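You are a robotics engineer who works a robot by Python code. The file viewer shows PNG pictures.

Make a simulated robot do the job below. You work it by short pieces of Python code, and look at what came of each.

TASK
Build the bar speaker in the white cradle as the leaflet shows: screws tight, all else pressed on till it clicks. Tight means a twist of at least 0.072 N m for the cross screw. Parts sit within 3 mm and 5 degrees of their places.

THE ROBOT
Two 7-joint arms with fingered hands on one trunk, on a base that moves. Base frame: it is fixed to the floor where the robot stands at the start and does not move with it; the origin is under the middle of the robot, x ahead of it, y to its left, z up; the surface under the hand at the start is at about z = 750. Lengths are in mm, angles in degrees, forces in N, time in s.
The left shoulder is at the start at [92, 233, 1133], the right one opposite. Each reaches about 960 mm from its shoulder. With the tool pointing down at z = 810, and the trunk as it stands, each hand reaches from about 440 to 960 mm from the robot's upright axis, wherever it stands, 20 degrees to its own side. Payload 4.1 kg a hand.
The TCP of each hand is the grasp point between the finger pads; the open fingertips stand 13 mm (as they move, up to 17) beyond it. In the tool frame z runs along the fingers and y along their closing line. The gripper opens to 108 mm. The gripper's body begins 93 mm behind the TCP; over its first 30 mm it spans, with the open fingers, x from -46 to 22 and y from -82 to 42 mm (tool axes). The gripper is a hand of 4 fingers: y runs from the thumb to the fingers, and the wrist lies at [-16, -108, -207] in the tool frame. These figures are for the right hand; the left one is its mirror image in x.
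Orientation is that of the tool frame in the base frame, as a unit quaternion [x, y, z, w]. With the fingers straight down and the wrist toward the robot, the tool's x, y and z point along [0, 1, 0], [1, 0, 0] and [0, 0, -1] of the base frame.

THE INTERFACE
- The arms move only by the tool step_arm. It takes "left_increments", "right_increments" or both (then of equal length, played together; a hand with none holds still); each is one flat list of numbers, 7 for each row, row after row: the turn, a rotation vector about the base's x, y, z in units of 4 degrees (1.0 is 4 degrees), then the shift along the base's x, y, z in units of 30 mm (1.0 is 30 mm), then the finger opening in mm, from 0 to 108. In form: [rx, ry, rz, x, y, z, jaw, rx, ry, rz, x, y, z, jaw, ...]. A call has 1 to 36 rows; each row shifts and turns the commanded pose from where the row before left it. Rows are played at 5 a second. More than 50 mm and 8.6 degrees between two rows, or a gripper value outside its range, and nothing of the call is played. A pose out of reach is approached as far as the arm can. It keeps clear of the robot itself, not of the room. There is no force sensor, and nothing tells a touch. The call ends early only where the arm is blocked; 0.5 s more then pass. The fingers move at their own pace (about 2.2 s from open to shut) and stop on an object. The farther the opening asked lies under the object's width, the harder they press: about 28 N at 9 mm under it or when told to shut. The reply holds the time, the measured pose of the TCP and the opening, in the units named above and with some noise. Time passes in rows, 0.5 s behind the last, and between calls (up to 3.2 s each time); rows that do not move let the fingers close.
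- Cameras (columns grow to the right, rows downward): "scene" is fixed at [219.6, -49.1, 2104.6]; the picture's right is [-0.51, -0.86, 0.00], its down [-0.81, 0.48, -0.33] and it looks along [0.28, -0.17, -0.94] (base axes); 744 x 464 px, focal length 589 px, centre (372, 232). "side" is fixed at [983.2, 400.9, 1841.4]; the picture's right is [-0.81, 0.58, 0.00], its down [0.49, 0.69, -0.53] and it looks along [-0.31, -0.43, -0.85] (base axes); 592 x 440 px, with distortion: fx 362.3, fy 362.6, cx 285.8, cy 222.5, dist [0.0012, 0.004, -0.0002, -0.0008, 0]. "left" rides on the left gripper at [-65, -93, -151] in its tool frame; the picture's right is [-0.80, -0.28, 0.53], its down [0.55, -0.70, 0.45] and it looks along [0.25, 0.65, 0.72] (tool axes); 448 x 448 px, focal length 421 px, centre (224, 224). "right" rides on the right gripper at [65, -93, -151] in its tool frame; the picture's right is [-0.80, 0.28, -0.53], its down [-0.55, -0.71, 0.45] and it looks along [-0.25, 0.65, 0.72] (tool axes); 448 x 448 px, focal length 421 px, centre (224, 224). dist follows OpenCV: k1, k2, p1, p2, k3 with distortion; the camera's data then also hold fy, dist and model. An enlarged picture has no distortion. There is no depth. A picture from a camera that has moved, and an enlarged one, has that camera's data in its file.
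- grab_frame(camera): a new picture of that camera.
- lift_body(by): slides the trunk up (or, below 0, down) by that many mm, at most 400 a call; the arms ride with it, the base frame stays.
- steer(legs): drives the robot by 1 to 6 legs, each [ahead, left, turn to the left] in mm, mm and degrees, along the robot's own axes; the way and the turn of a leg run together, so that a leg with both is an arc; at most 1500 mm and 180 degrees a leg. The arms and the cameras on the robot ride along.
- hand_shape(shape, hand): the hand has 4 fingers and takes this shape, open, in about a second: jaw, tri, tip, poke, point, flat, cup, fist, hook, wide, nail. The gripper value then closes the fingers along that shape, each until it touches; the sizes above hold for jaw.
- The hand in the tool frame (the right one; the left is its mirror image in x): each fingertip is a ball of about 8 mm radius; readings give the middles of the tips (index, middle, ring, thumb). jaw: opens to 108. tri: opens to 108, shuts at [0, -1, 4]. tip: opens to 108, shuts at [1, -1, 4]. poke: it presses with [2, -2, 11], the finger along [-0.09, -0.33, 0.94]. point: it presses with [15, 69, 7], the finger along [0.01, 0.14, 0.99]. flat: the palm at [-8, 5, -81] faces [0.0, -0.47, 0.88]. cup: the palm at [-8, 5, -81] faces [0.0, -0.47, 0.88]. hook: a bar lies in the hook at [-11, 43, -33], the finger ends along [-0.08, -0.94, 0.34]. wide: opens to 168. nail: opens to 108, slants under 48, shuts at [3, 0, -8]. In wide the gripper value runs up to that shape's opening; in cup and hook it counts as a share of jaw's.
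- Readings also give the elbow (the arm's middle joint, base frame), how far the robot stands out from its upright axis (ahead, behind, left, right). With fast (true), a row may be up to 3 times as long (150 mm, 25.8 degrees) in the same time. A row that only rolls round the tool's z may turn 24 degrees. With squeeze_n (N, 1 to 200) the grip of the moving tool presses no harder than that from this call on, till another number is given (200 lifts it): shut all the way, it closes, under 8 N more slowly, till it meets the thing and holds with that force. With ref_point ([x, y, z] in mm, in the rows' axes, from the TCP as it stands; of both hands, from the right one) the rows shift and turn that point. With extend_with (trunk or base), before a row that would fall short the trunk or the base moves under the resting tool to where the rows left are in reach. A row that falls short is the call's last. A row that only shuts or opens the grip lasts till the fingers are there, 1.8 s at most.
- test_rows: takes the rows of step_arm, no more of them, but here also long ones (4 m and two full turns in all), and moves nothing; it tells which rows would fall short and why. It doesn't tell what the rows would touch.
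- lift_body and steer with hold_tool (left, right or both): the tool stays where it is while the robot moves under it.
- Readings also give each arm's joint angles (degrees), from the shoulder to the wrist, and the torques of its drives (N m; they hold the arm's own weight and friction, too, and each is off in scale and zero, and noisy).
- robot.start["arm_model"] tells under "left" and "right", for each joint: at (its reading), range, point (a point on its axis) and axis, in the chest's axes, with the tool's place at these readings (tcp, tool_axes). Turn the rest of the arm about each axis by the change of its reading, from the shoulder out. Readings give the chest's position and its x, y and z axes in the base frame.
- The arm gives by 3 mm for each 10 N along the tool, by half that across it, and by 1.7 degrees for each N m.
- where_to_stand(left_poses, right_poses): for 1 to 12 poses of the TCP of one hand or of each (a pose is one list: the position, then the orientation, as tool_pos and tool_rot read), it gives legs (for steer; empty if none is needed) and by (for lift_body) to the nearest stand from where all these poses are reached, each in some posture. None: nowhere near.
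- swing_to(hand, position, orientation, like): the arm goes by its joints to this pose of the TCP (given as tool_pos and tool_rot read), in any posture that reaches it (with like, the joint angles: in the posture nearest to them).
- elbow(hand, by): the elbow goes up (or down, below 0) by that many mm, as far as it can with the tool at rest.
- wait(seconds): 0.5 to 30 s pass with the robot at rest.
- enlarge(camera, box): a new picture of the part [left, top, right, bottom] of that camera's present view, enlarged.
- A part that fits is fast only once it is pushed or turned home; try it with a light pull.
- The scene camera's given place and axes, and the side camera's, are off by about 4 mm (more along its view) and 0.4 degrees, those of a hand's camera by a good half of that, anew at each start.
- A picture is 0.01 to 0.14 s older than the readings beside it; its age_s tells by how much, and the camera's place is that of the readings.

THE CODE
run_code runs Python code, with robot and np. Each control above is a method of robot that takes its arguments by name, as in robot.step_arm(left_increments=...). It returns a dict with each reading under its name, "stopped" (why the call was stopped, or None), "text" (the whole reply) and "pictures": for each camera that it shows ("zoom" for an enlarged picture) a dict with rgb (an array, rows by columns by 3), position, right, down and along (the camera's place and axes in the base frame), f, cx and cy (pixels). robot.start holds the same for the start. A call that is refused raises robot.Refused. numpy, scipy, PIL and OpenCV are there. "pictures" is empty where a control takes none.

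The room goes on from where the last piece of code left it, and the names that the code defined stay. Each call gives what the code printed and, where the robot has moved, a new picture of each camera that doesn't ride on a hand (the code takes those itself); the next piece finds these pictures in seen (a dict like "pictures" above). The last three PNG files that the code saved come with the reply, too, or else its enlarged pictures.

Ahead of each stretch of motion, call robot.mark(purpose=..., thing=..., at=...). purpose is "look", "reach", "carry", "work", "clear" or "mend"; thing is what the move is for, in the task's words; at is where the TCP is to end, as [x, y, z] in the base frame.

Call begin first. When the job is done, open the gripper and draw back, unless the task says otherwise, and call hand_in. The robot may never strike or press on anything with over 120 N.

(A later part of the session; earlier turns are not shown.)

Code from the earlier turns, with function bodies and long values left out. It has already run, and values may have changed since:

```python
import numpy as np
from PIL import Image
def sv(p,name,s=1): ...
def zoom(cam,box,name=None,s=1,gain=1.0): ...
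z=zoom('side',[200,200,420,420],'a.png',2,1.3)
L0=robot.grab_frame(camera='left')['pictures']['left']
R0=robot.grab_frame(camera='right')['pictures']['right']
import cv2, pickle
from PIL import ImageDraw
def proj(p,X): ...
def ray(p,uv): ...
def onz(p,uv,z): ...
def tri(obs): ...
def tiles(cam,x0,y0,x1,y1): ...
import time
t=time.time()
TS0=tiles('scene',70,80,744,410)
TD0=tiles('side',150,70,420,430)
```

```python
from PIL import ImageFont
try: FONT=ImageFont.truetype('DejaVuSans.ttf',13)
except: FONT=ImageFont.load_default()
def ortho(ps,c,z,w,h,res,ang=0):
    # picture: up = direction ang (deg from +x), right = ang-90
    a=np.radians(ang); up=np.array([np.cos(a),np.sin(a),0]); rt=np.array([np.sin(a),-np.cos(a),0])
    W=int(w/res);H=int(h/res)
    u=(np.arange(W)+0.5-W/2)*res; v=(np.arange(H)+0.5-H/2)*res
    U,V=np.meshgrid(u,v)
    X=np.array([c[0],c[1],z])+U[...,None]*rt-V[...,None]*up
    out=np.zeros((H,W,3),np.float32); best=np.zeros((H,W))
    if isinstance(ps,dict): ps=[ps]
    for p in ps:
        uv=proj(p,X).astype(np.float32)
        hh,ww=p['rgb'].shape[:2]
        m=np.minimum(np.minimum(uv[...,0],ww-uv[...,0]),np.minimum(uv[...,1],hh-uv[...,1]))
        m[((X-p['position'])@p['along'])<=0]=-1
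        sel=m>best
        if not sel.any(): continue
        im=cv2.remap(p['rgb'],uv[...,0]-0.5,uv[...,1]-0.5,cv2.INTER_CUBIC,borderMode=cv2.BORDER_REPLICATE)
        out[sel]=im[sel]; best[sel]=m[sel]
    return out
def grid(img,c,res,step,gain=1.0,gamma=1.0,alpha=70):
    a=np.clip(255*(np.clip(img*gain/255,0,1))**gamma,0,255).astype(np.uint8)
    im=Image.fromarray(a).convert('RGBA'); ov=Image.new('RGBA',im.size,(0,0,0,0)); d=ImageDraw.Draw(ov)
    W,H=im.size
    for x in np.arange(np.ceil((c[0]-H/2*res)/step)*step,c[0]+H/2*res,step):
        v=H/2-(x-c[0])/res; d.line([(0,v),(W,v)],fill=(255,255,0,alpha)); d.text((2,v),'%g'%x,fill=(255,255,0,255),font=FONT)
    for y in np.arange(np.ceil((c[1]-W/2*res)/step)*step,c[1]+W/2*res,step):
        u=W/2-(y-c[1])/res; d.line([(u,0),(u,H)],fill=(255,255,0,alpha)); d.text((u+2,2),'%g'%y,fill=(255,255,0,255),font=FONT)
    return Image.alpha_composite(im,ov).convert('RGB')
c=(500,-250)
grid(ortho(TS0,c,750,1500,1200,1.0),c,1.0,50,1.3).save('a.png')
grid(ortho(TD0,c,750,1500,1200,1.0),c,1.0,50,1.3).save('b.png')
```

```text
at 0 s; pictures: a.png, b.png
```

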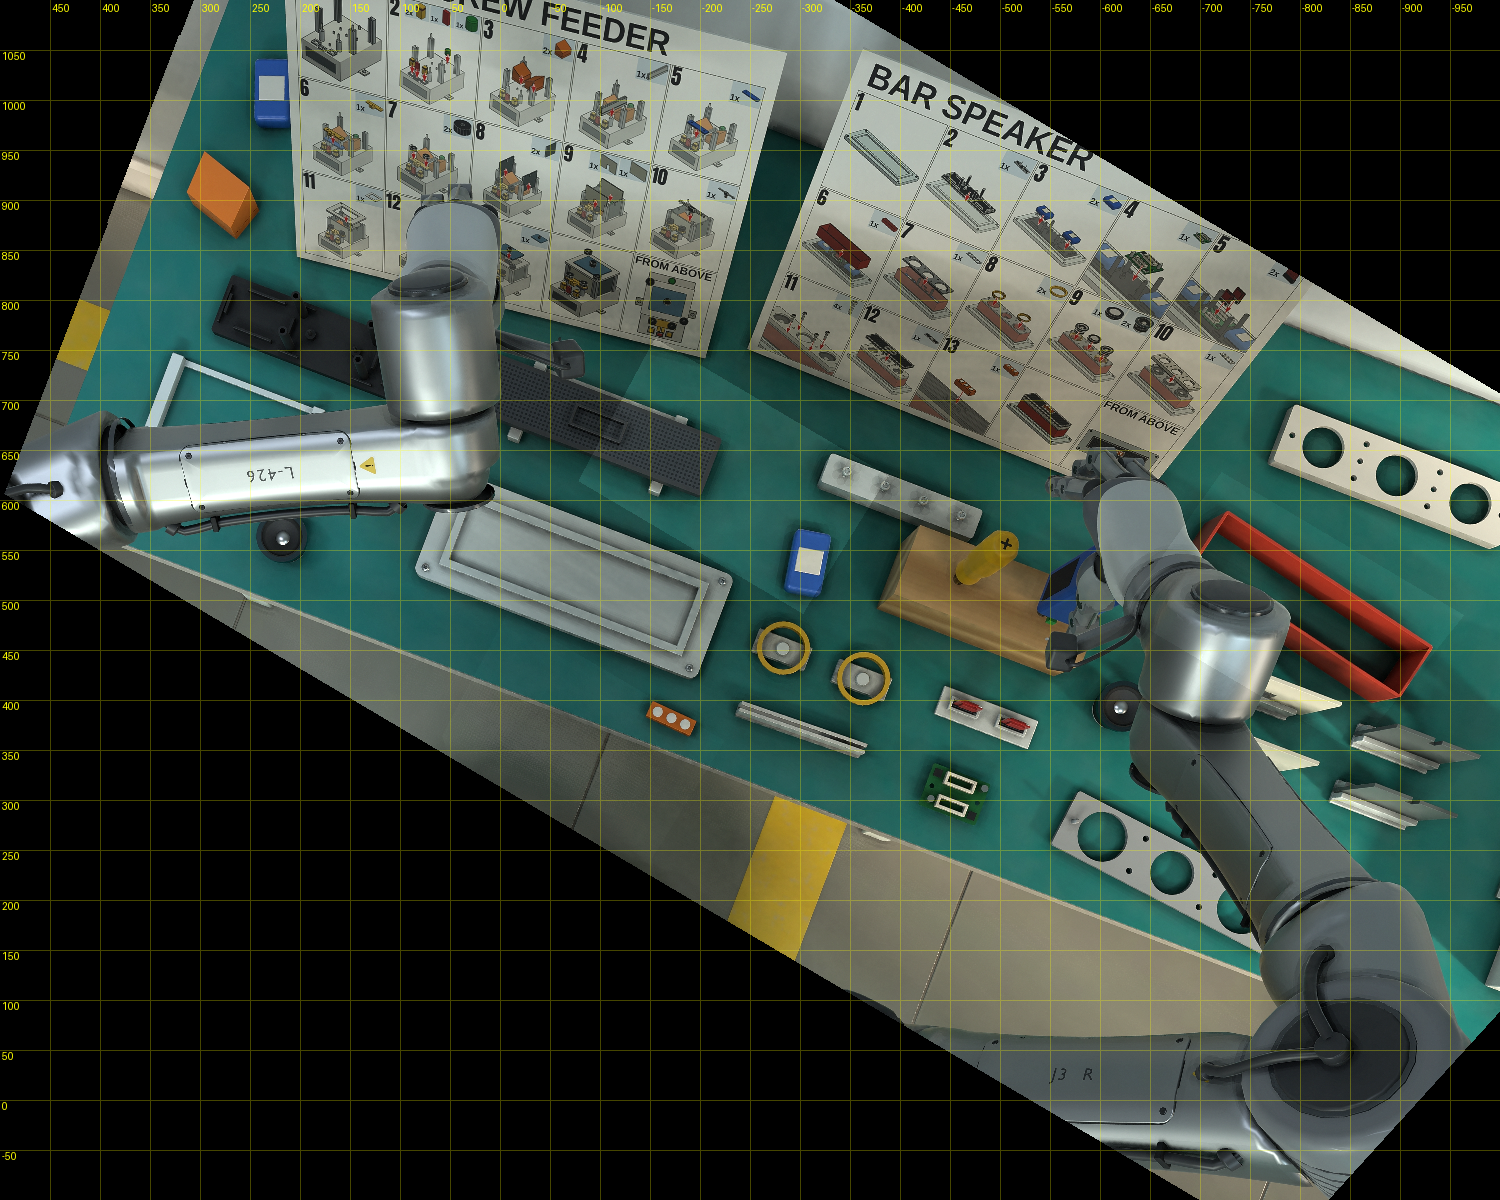

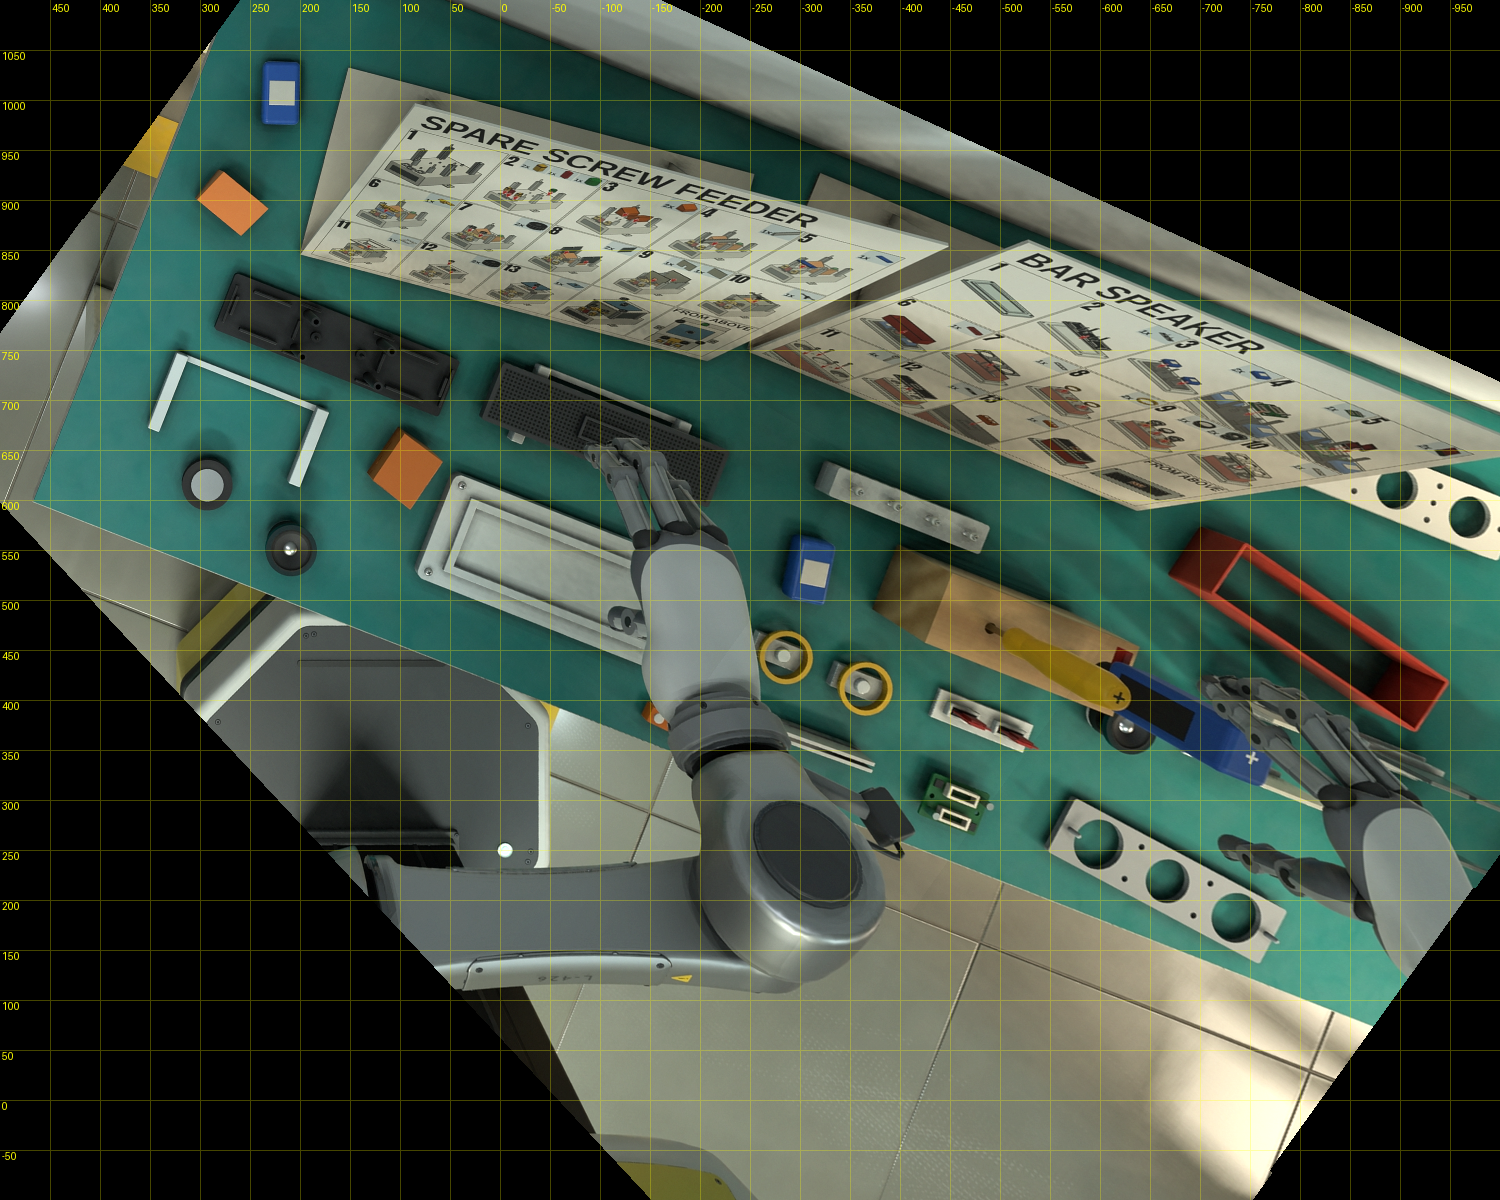

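```python
z=zoom('scene',[420,185,540,262],'a.png',2,1.4)
z=zoom('side',[225,95,300,180],'b.png',2,1.4)
z=zoom('right',[50,240,330,448],'c.png',2,1.6)
```

```text
at 0 s; pictures: a.png, b.png, c.png
```

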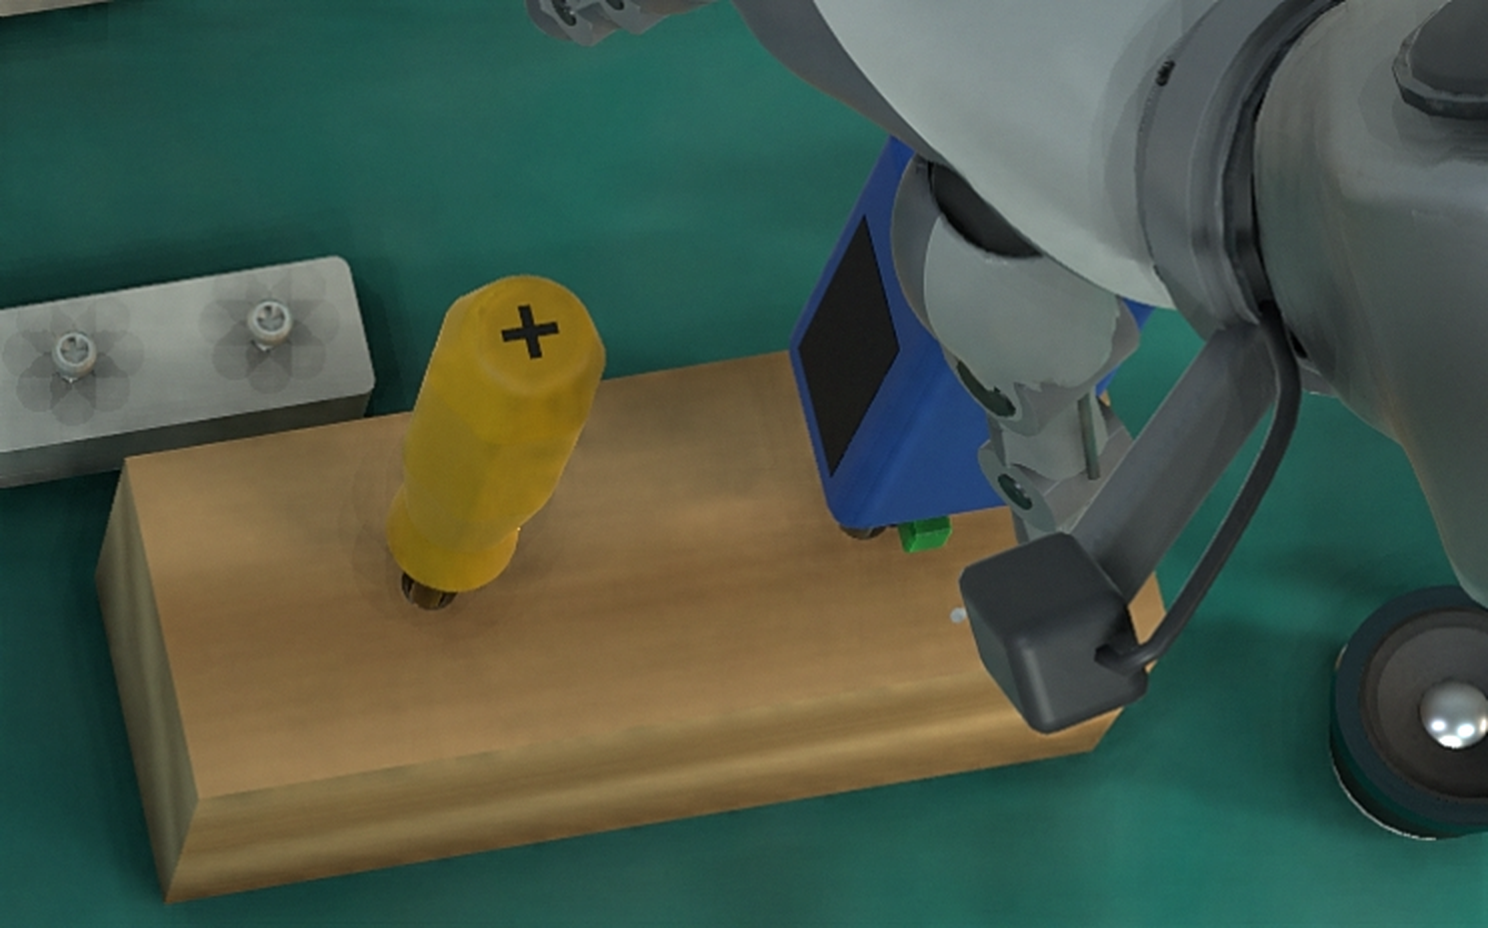

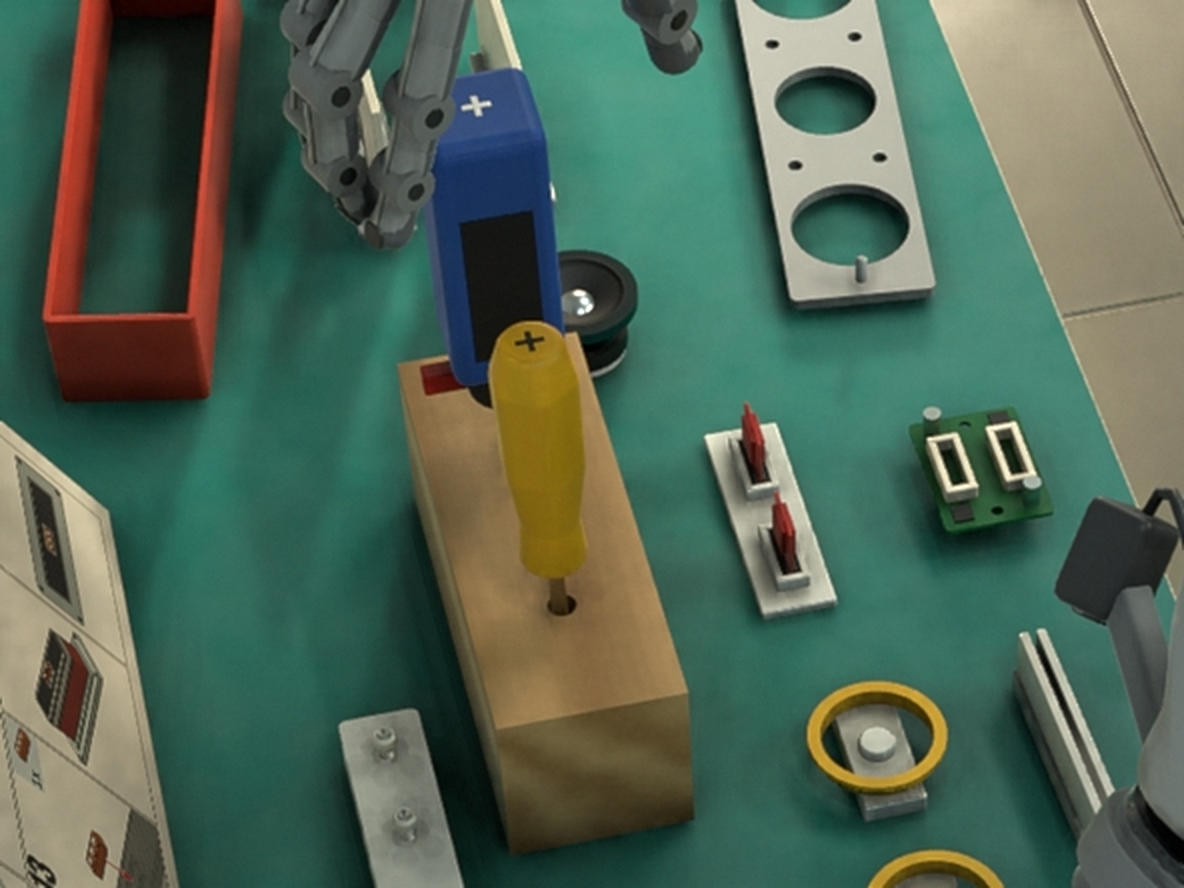

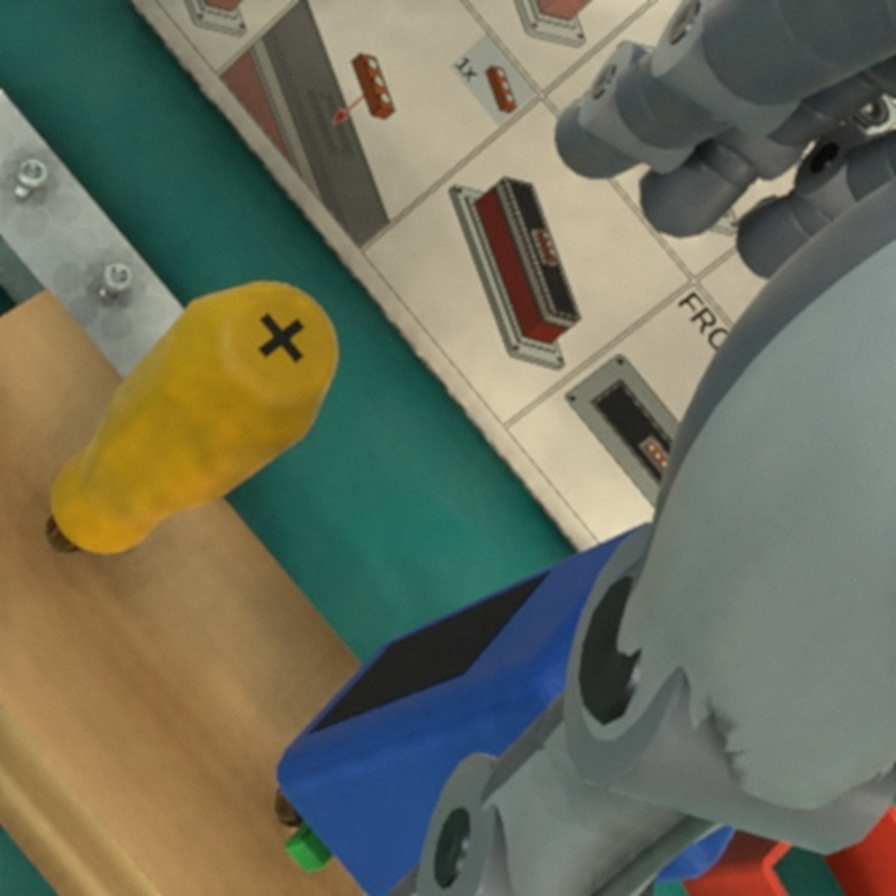

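```python
BA=-21.0
def bgrid(img,res,step,gain=1.0,gamma=1.0,alpha=50):
    a=np.clip(255*(np.clip(img*gain/255,0,1))**gamma,0,255).astype(np.uint8)
    im=Image.fromarray(a).convert('RGBA'); ov=Image.new('RGBA',im.size,(0,0,0,0)); d=ImageDraw.Draw(ov)
    W,H=im.size
    for k in range(-int(H/2*res/step),int(H/2*res/step)+1):
        v=H/2-k*step/res; d.line([(0,v),(W,v)],fill=(255,255,0,alpha*(2 if k==0 else 1))); d.text((2,v),'%g'%(k*step),fill=(255,255,0,255),font=FONT)
    for k in range(-int(W/2*res/step),int(W/2*res/step)+1):
        u=W/2+k*step/res; d.line([(u,0),(u,H)],fill=(255,255,0,alpha*(2 if k==0 else 1))); d.text((u+2,2),'%g'%(k*step),fill=(255,255,0,255),font=FONT)
    return Image.alpha_composite(im,ov).convert('RGB')
def stack(ims,name,horiz=False):
    if horiz:
        o=Image.new('RGB',(sum(i.width for i in ims),max(i.height for i in ims)));x=0
        for i in ims:o.paste(i,(x,0));x+=i.width
    else:
        o=Image.new('RGB',(max(i.width for i in ims),sum(i.height for i in ims)));y=0
        for i in ims:o.paste(i,(0,y));y+=i.height
    o.save(name)
def look(views,c,z,w,h,res,name,ang=BA,step=10,gain=1.3,gamma=1.0,horiz=False,alpha=35):
    stack([bgrid(ortho(v,c,z,w,h,res,ang),res,step,gain,gamma,alpha) for v in views],name,horiz)
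look([TS0,TD0],(520,-74),765,330,135,0.22,'a.png')
look([TS0,TD0],(755,163),755,280,110,0.2,'b.png',gain=2.5,gamma=0.8)
look([TS0,TD0],(665,-103),770,280,110,0.2,'c.png',gain=2.,gamma=0.8)
r=robot.grab_frame(camera='left');print(r.keys(),r['text'])
```

```text
dict_keys(['stopped', 'text', 'taken', 'pictures']) taken
at 0 s; pictures: a.png, b.png, c.png
```

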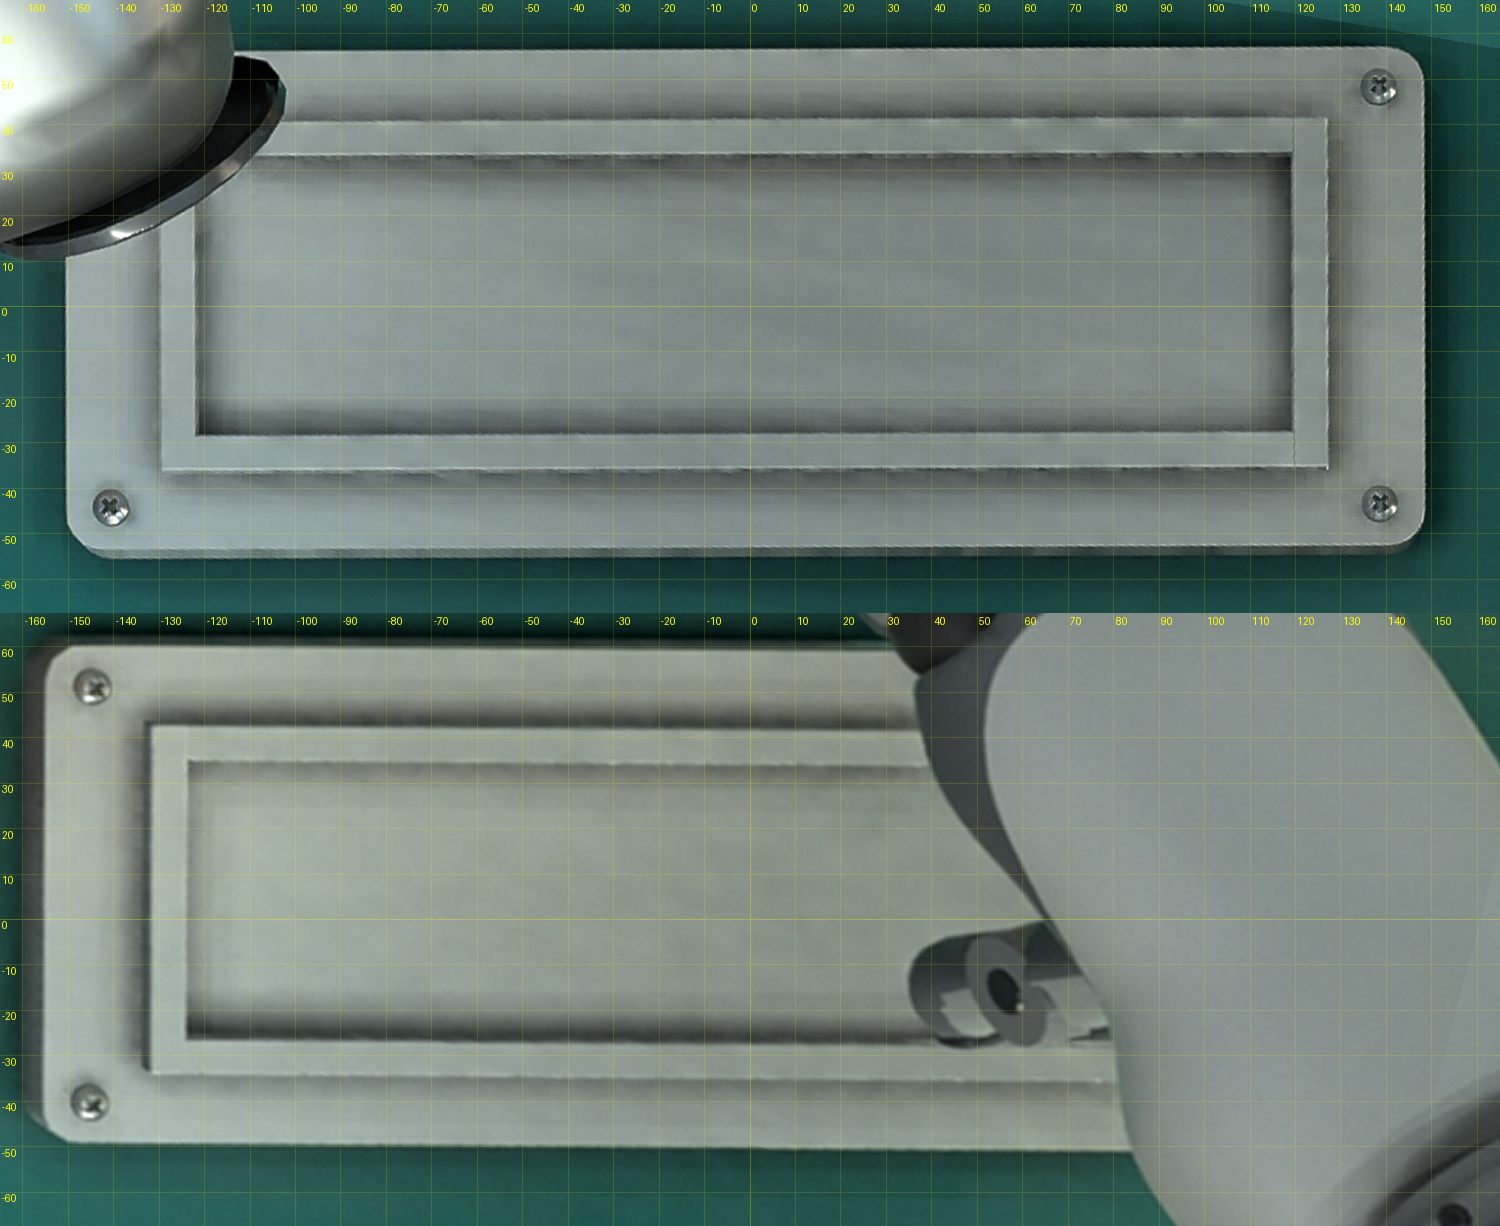

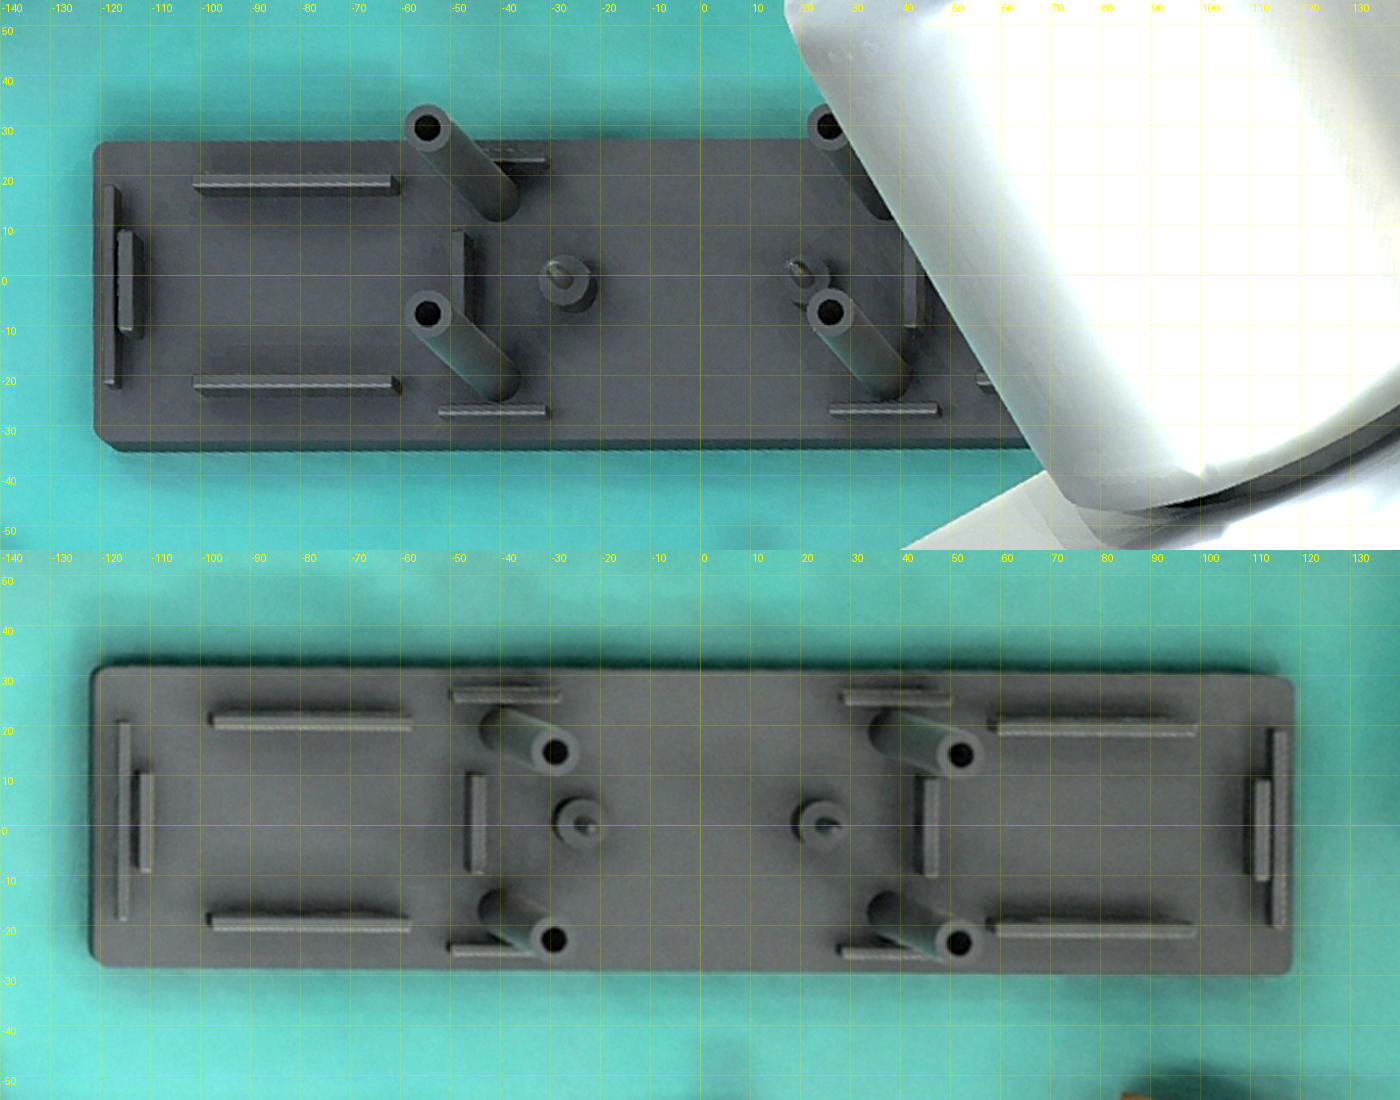

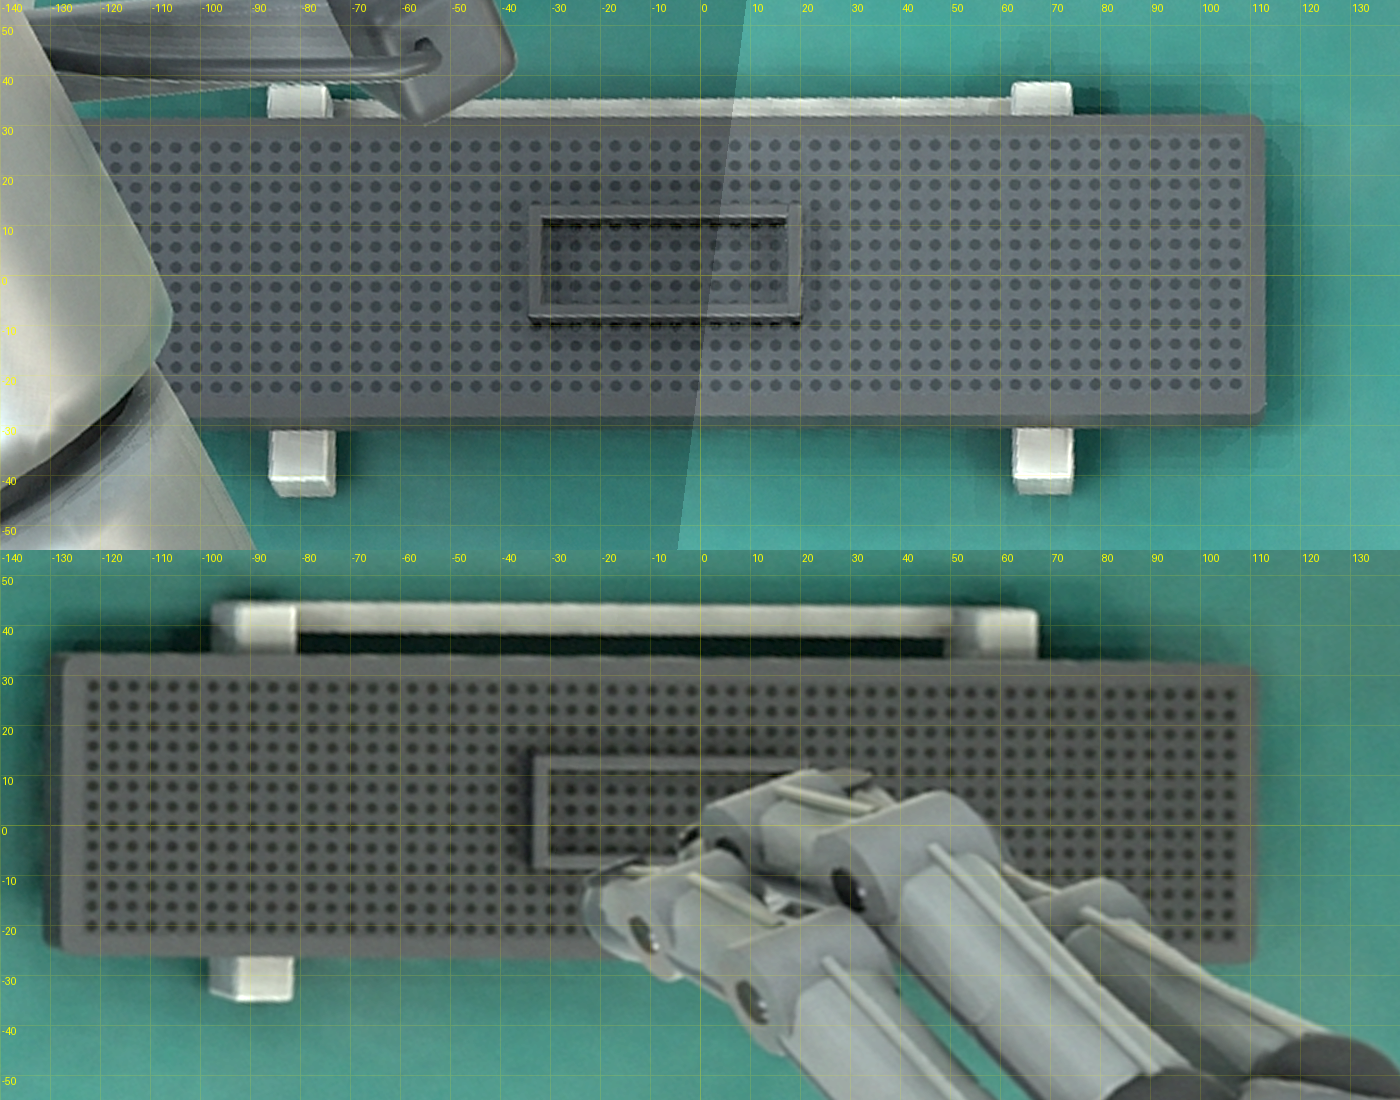

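```python
look([TS0,TD0],(365,-400),758,300,160,0.2,'a.png',gain=1.3)
look([TS0,TD0],(225,-670),755,290,110,0.2,'b.png',gain=1.1)
look([TS0,TD0],(615,-895),760,290,110,0.2,'c.png',gain=1.0)
```

```text
at 0 s; pictures: a.png, b.png, c.png
```

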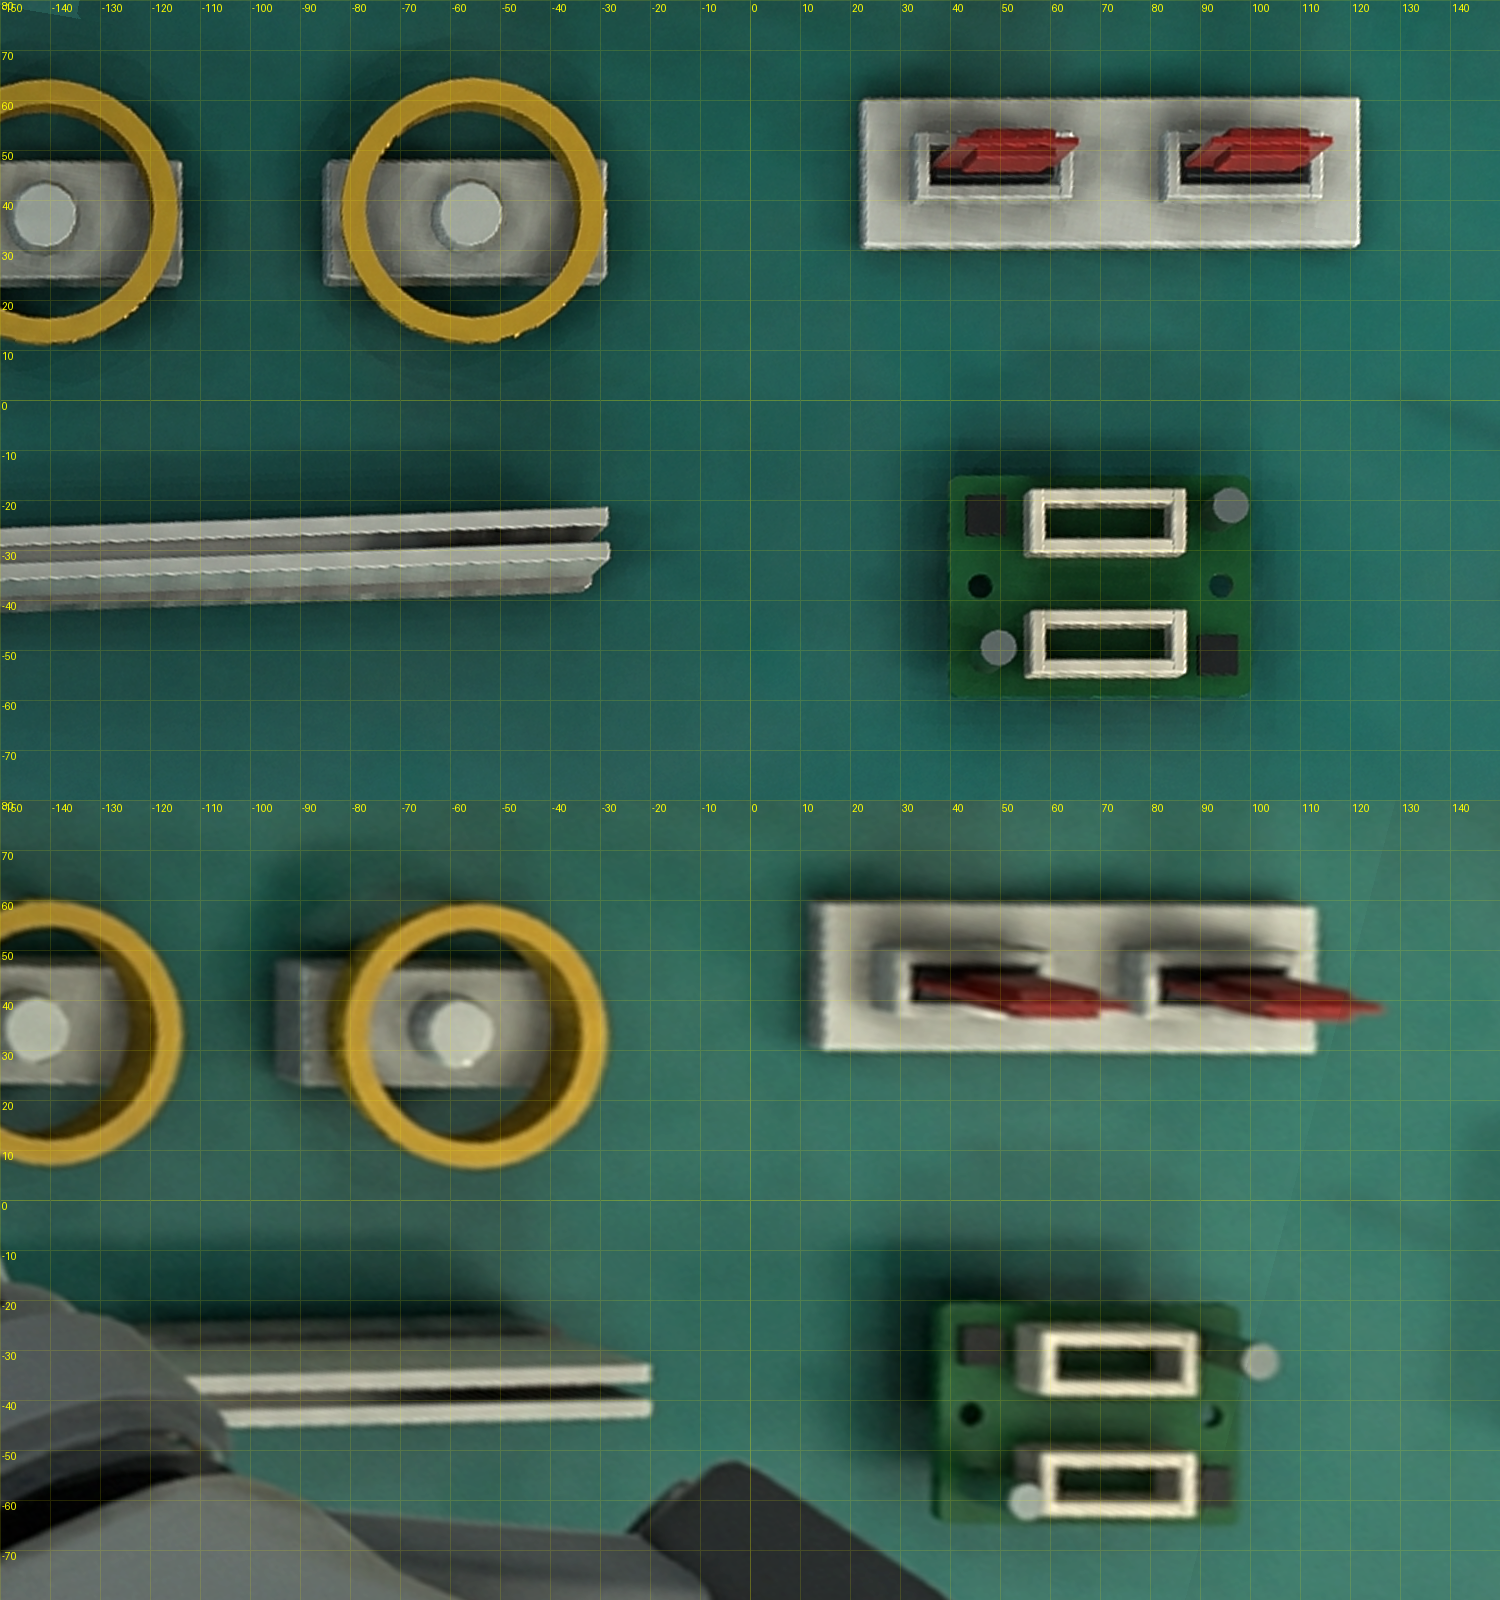

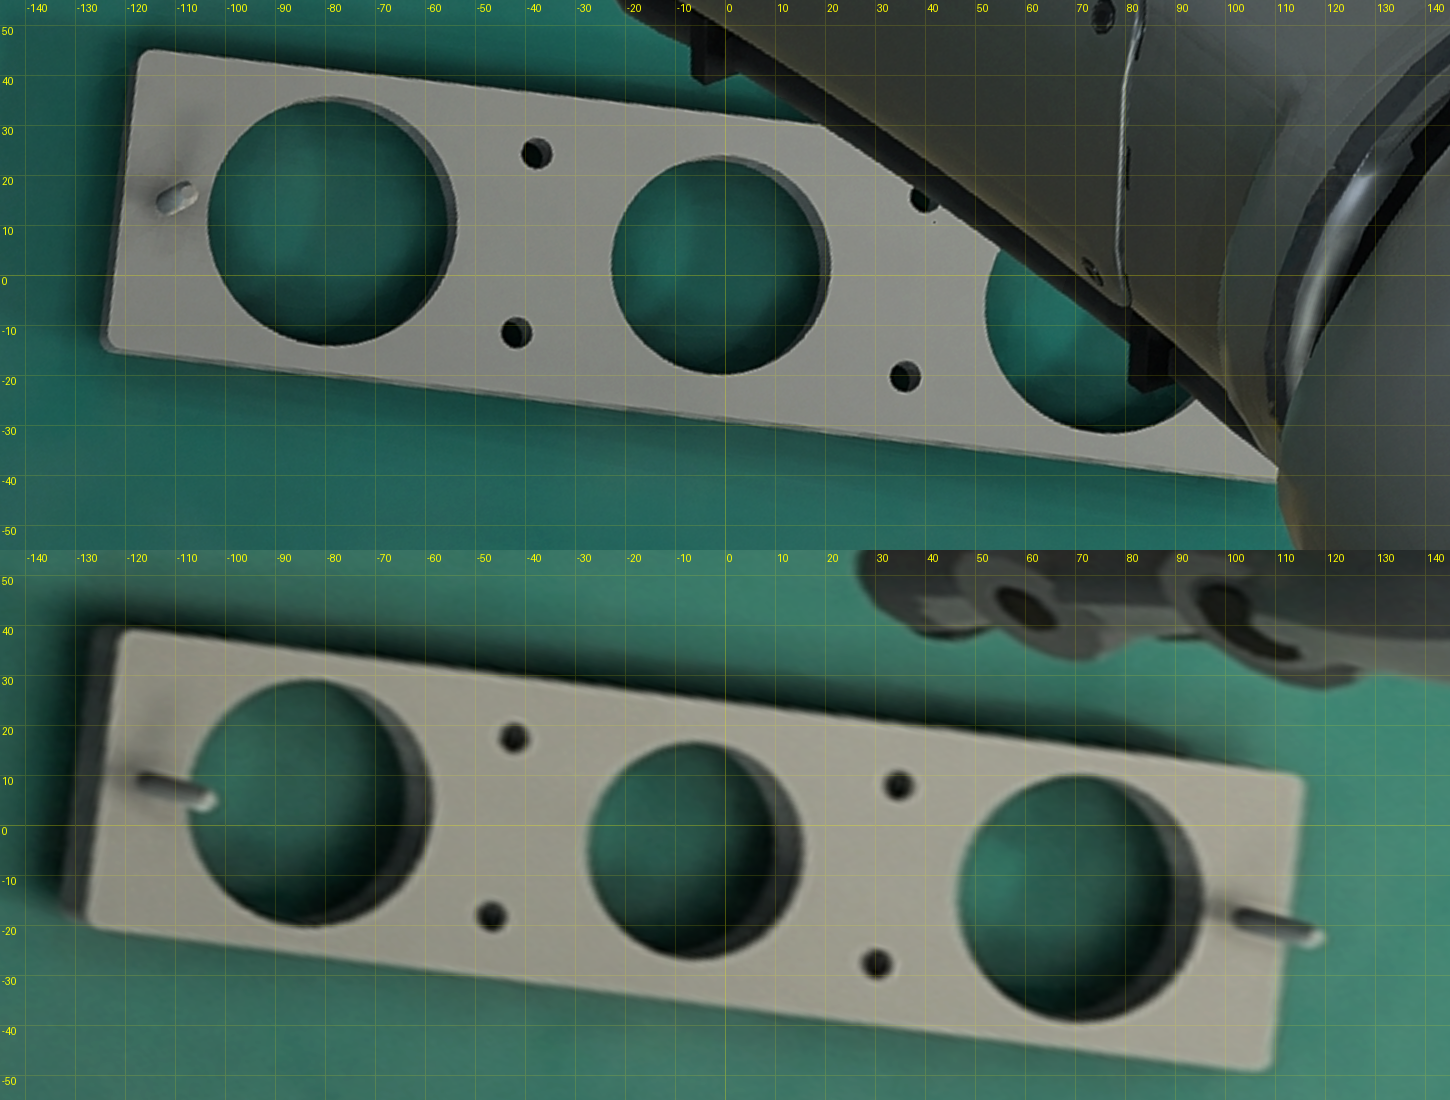

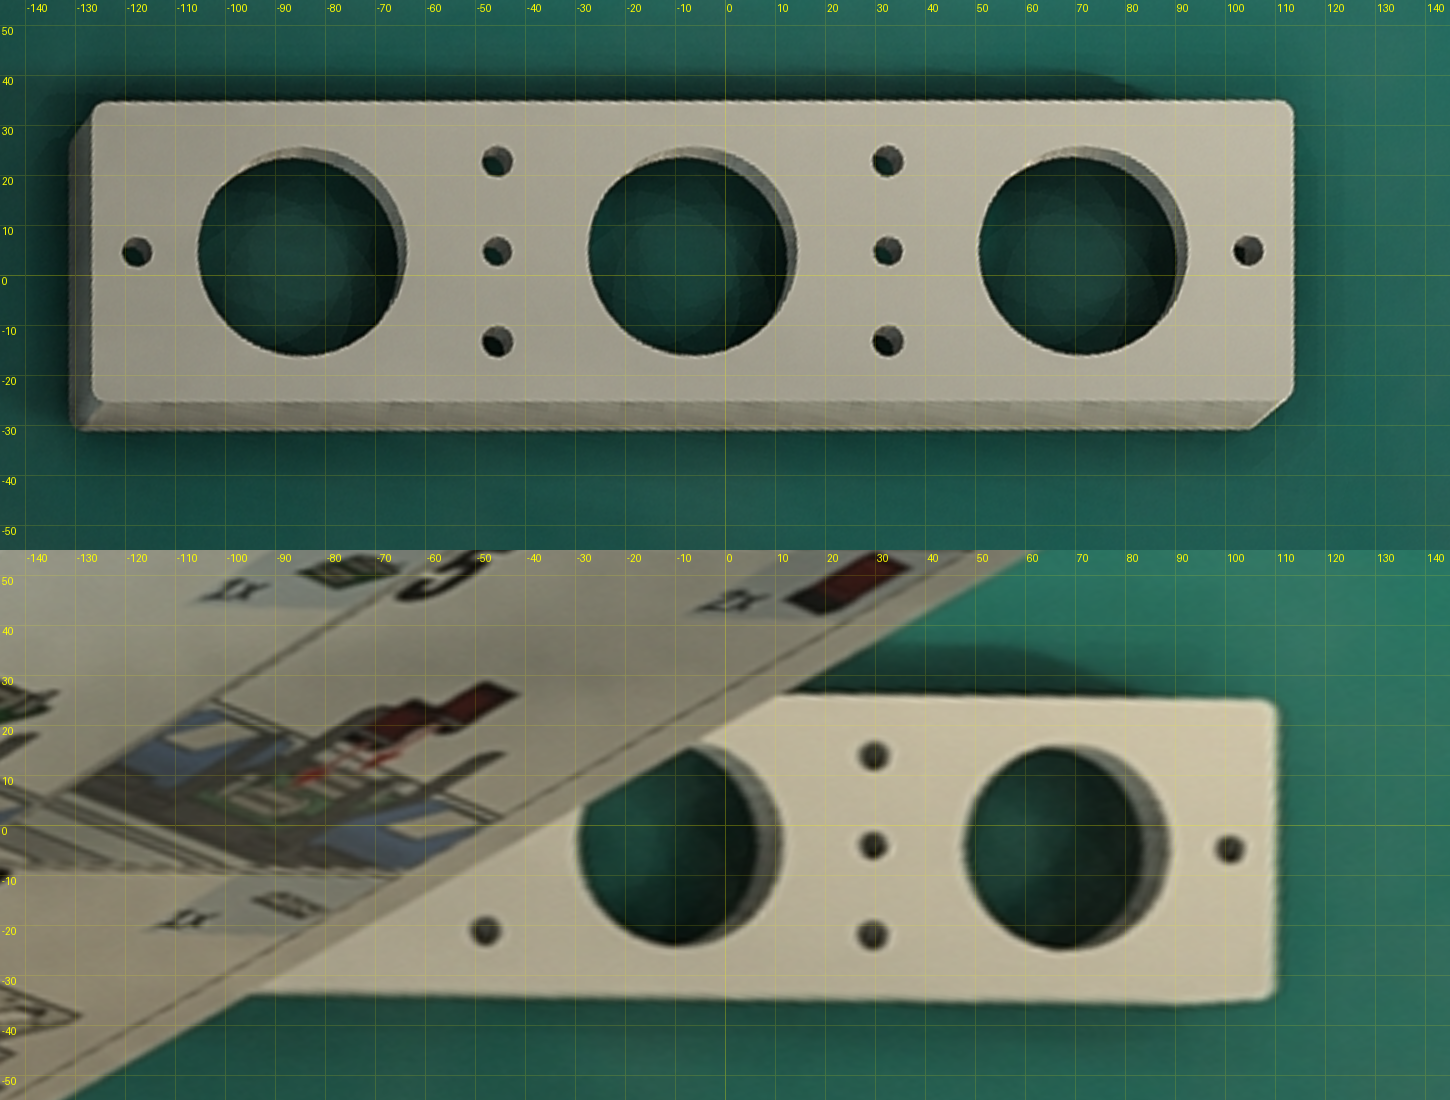

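```python
look([TS0,TD0],(480,-790),795,300,140,0.2,'a.png',gain=1.3)
look([TS0,TD0],(570,-370),770,260,140,0.2,'b.png',gain=1.3)
look([TS0,TD0],(580,250),770,220,140,0.2,'c.png',gain=2,gamma=0.8)
```

```text
at 0 s; pictures: a.png, b.png, c.png
```

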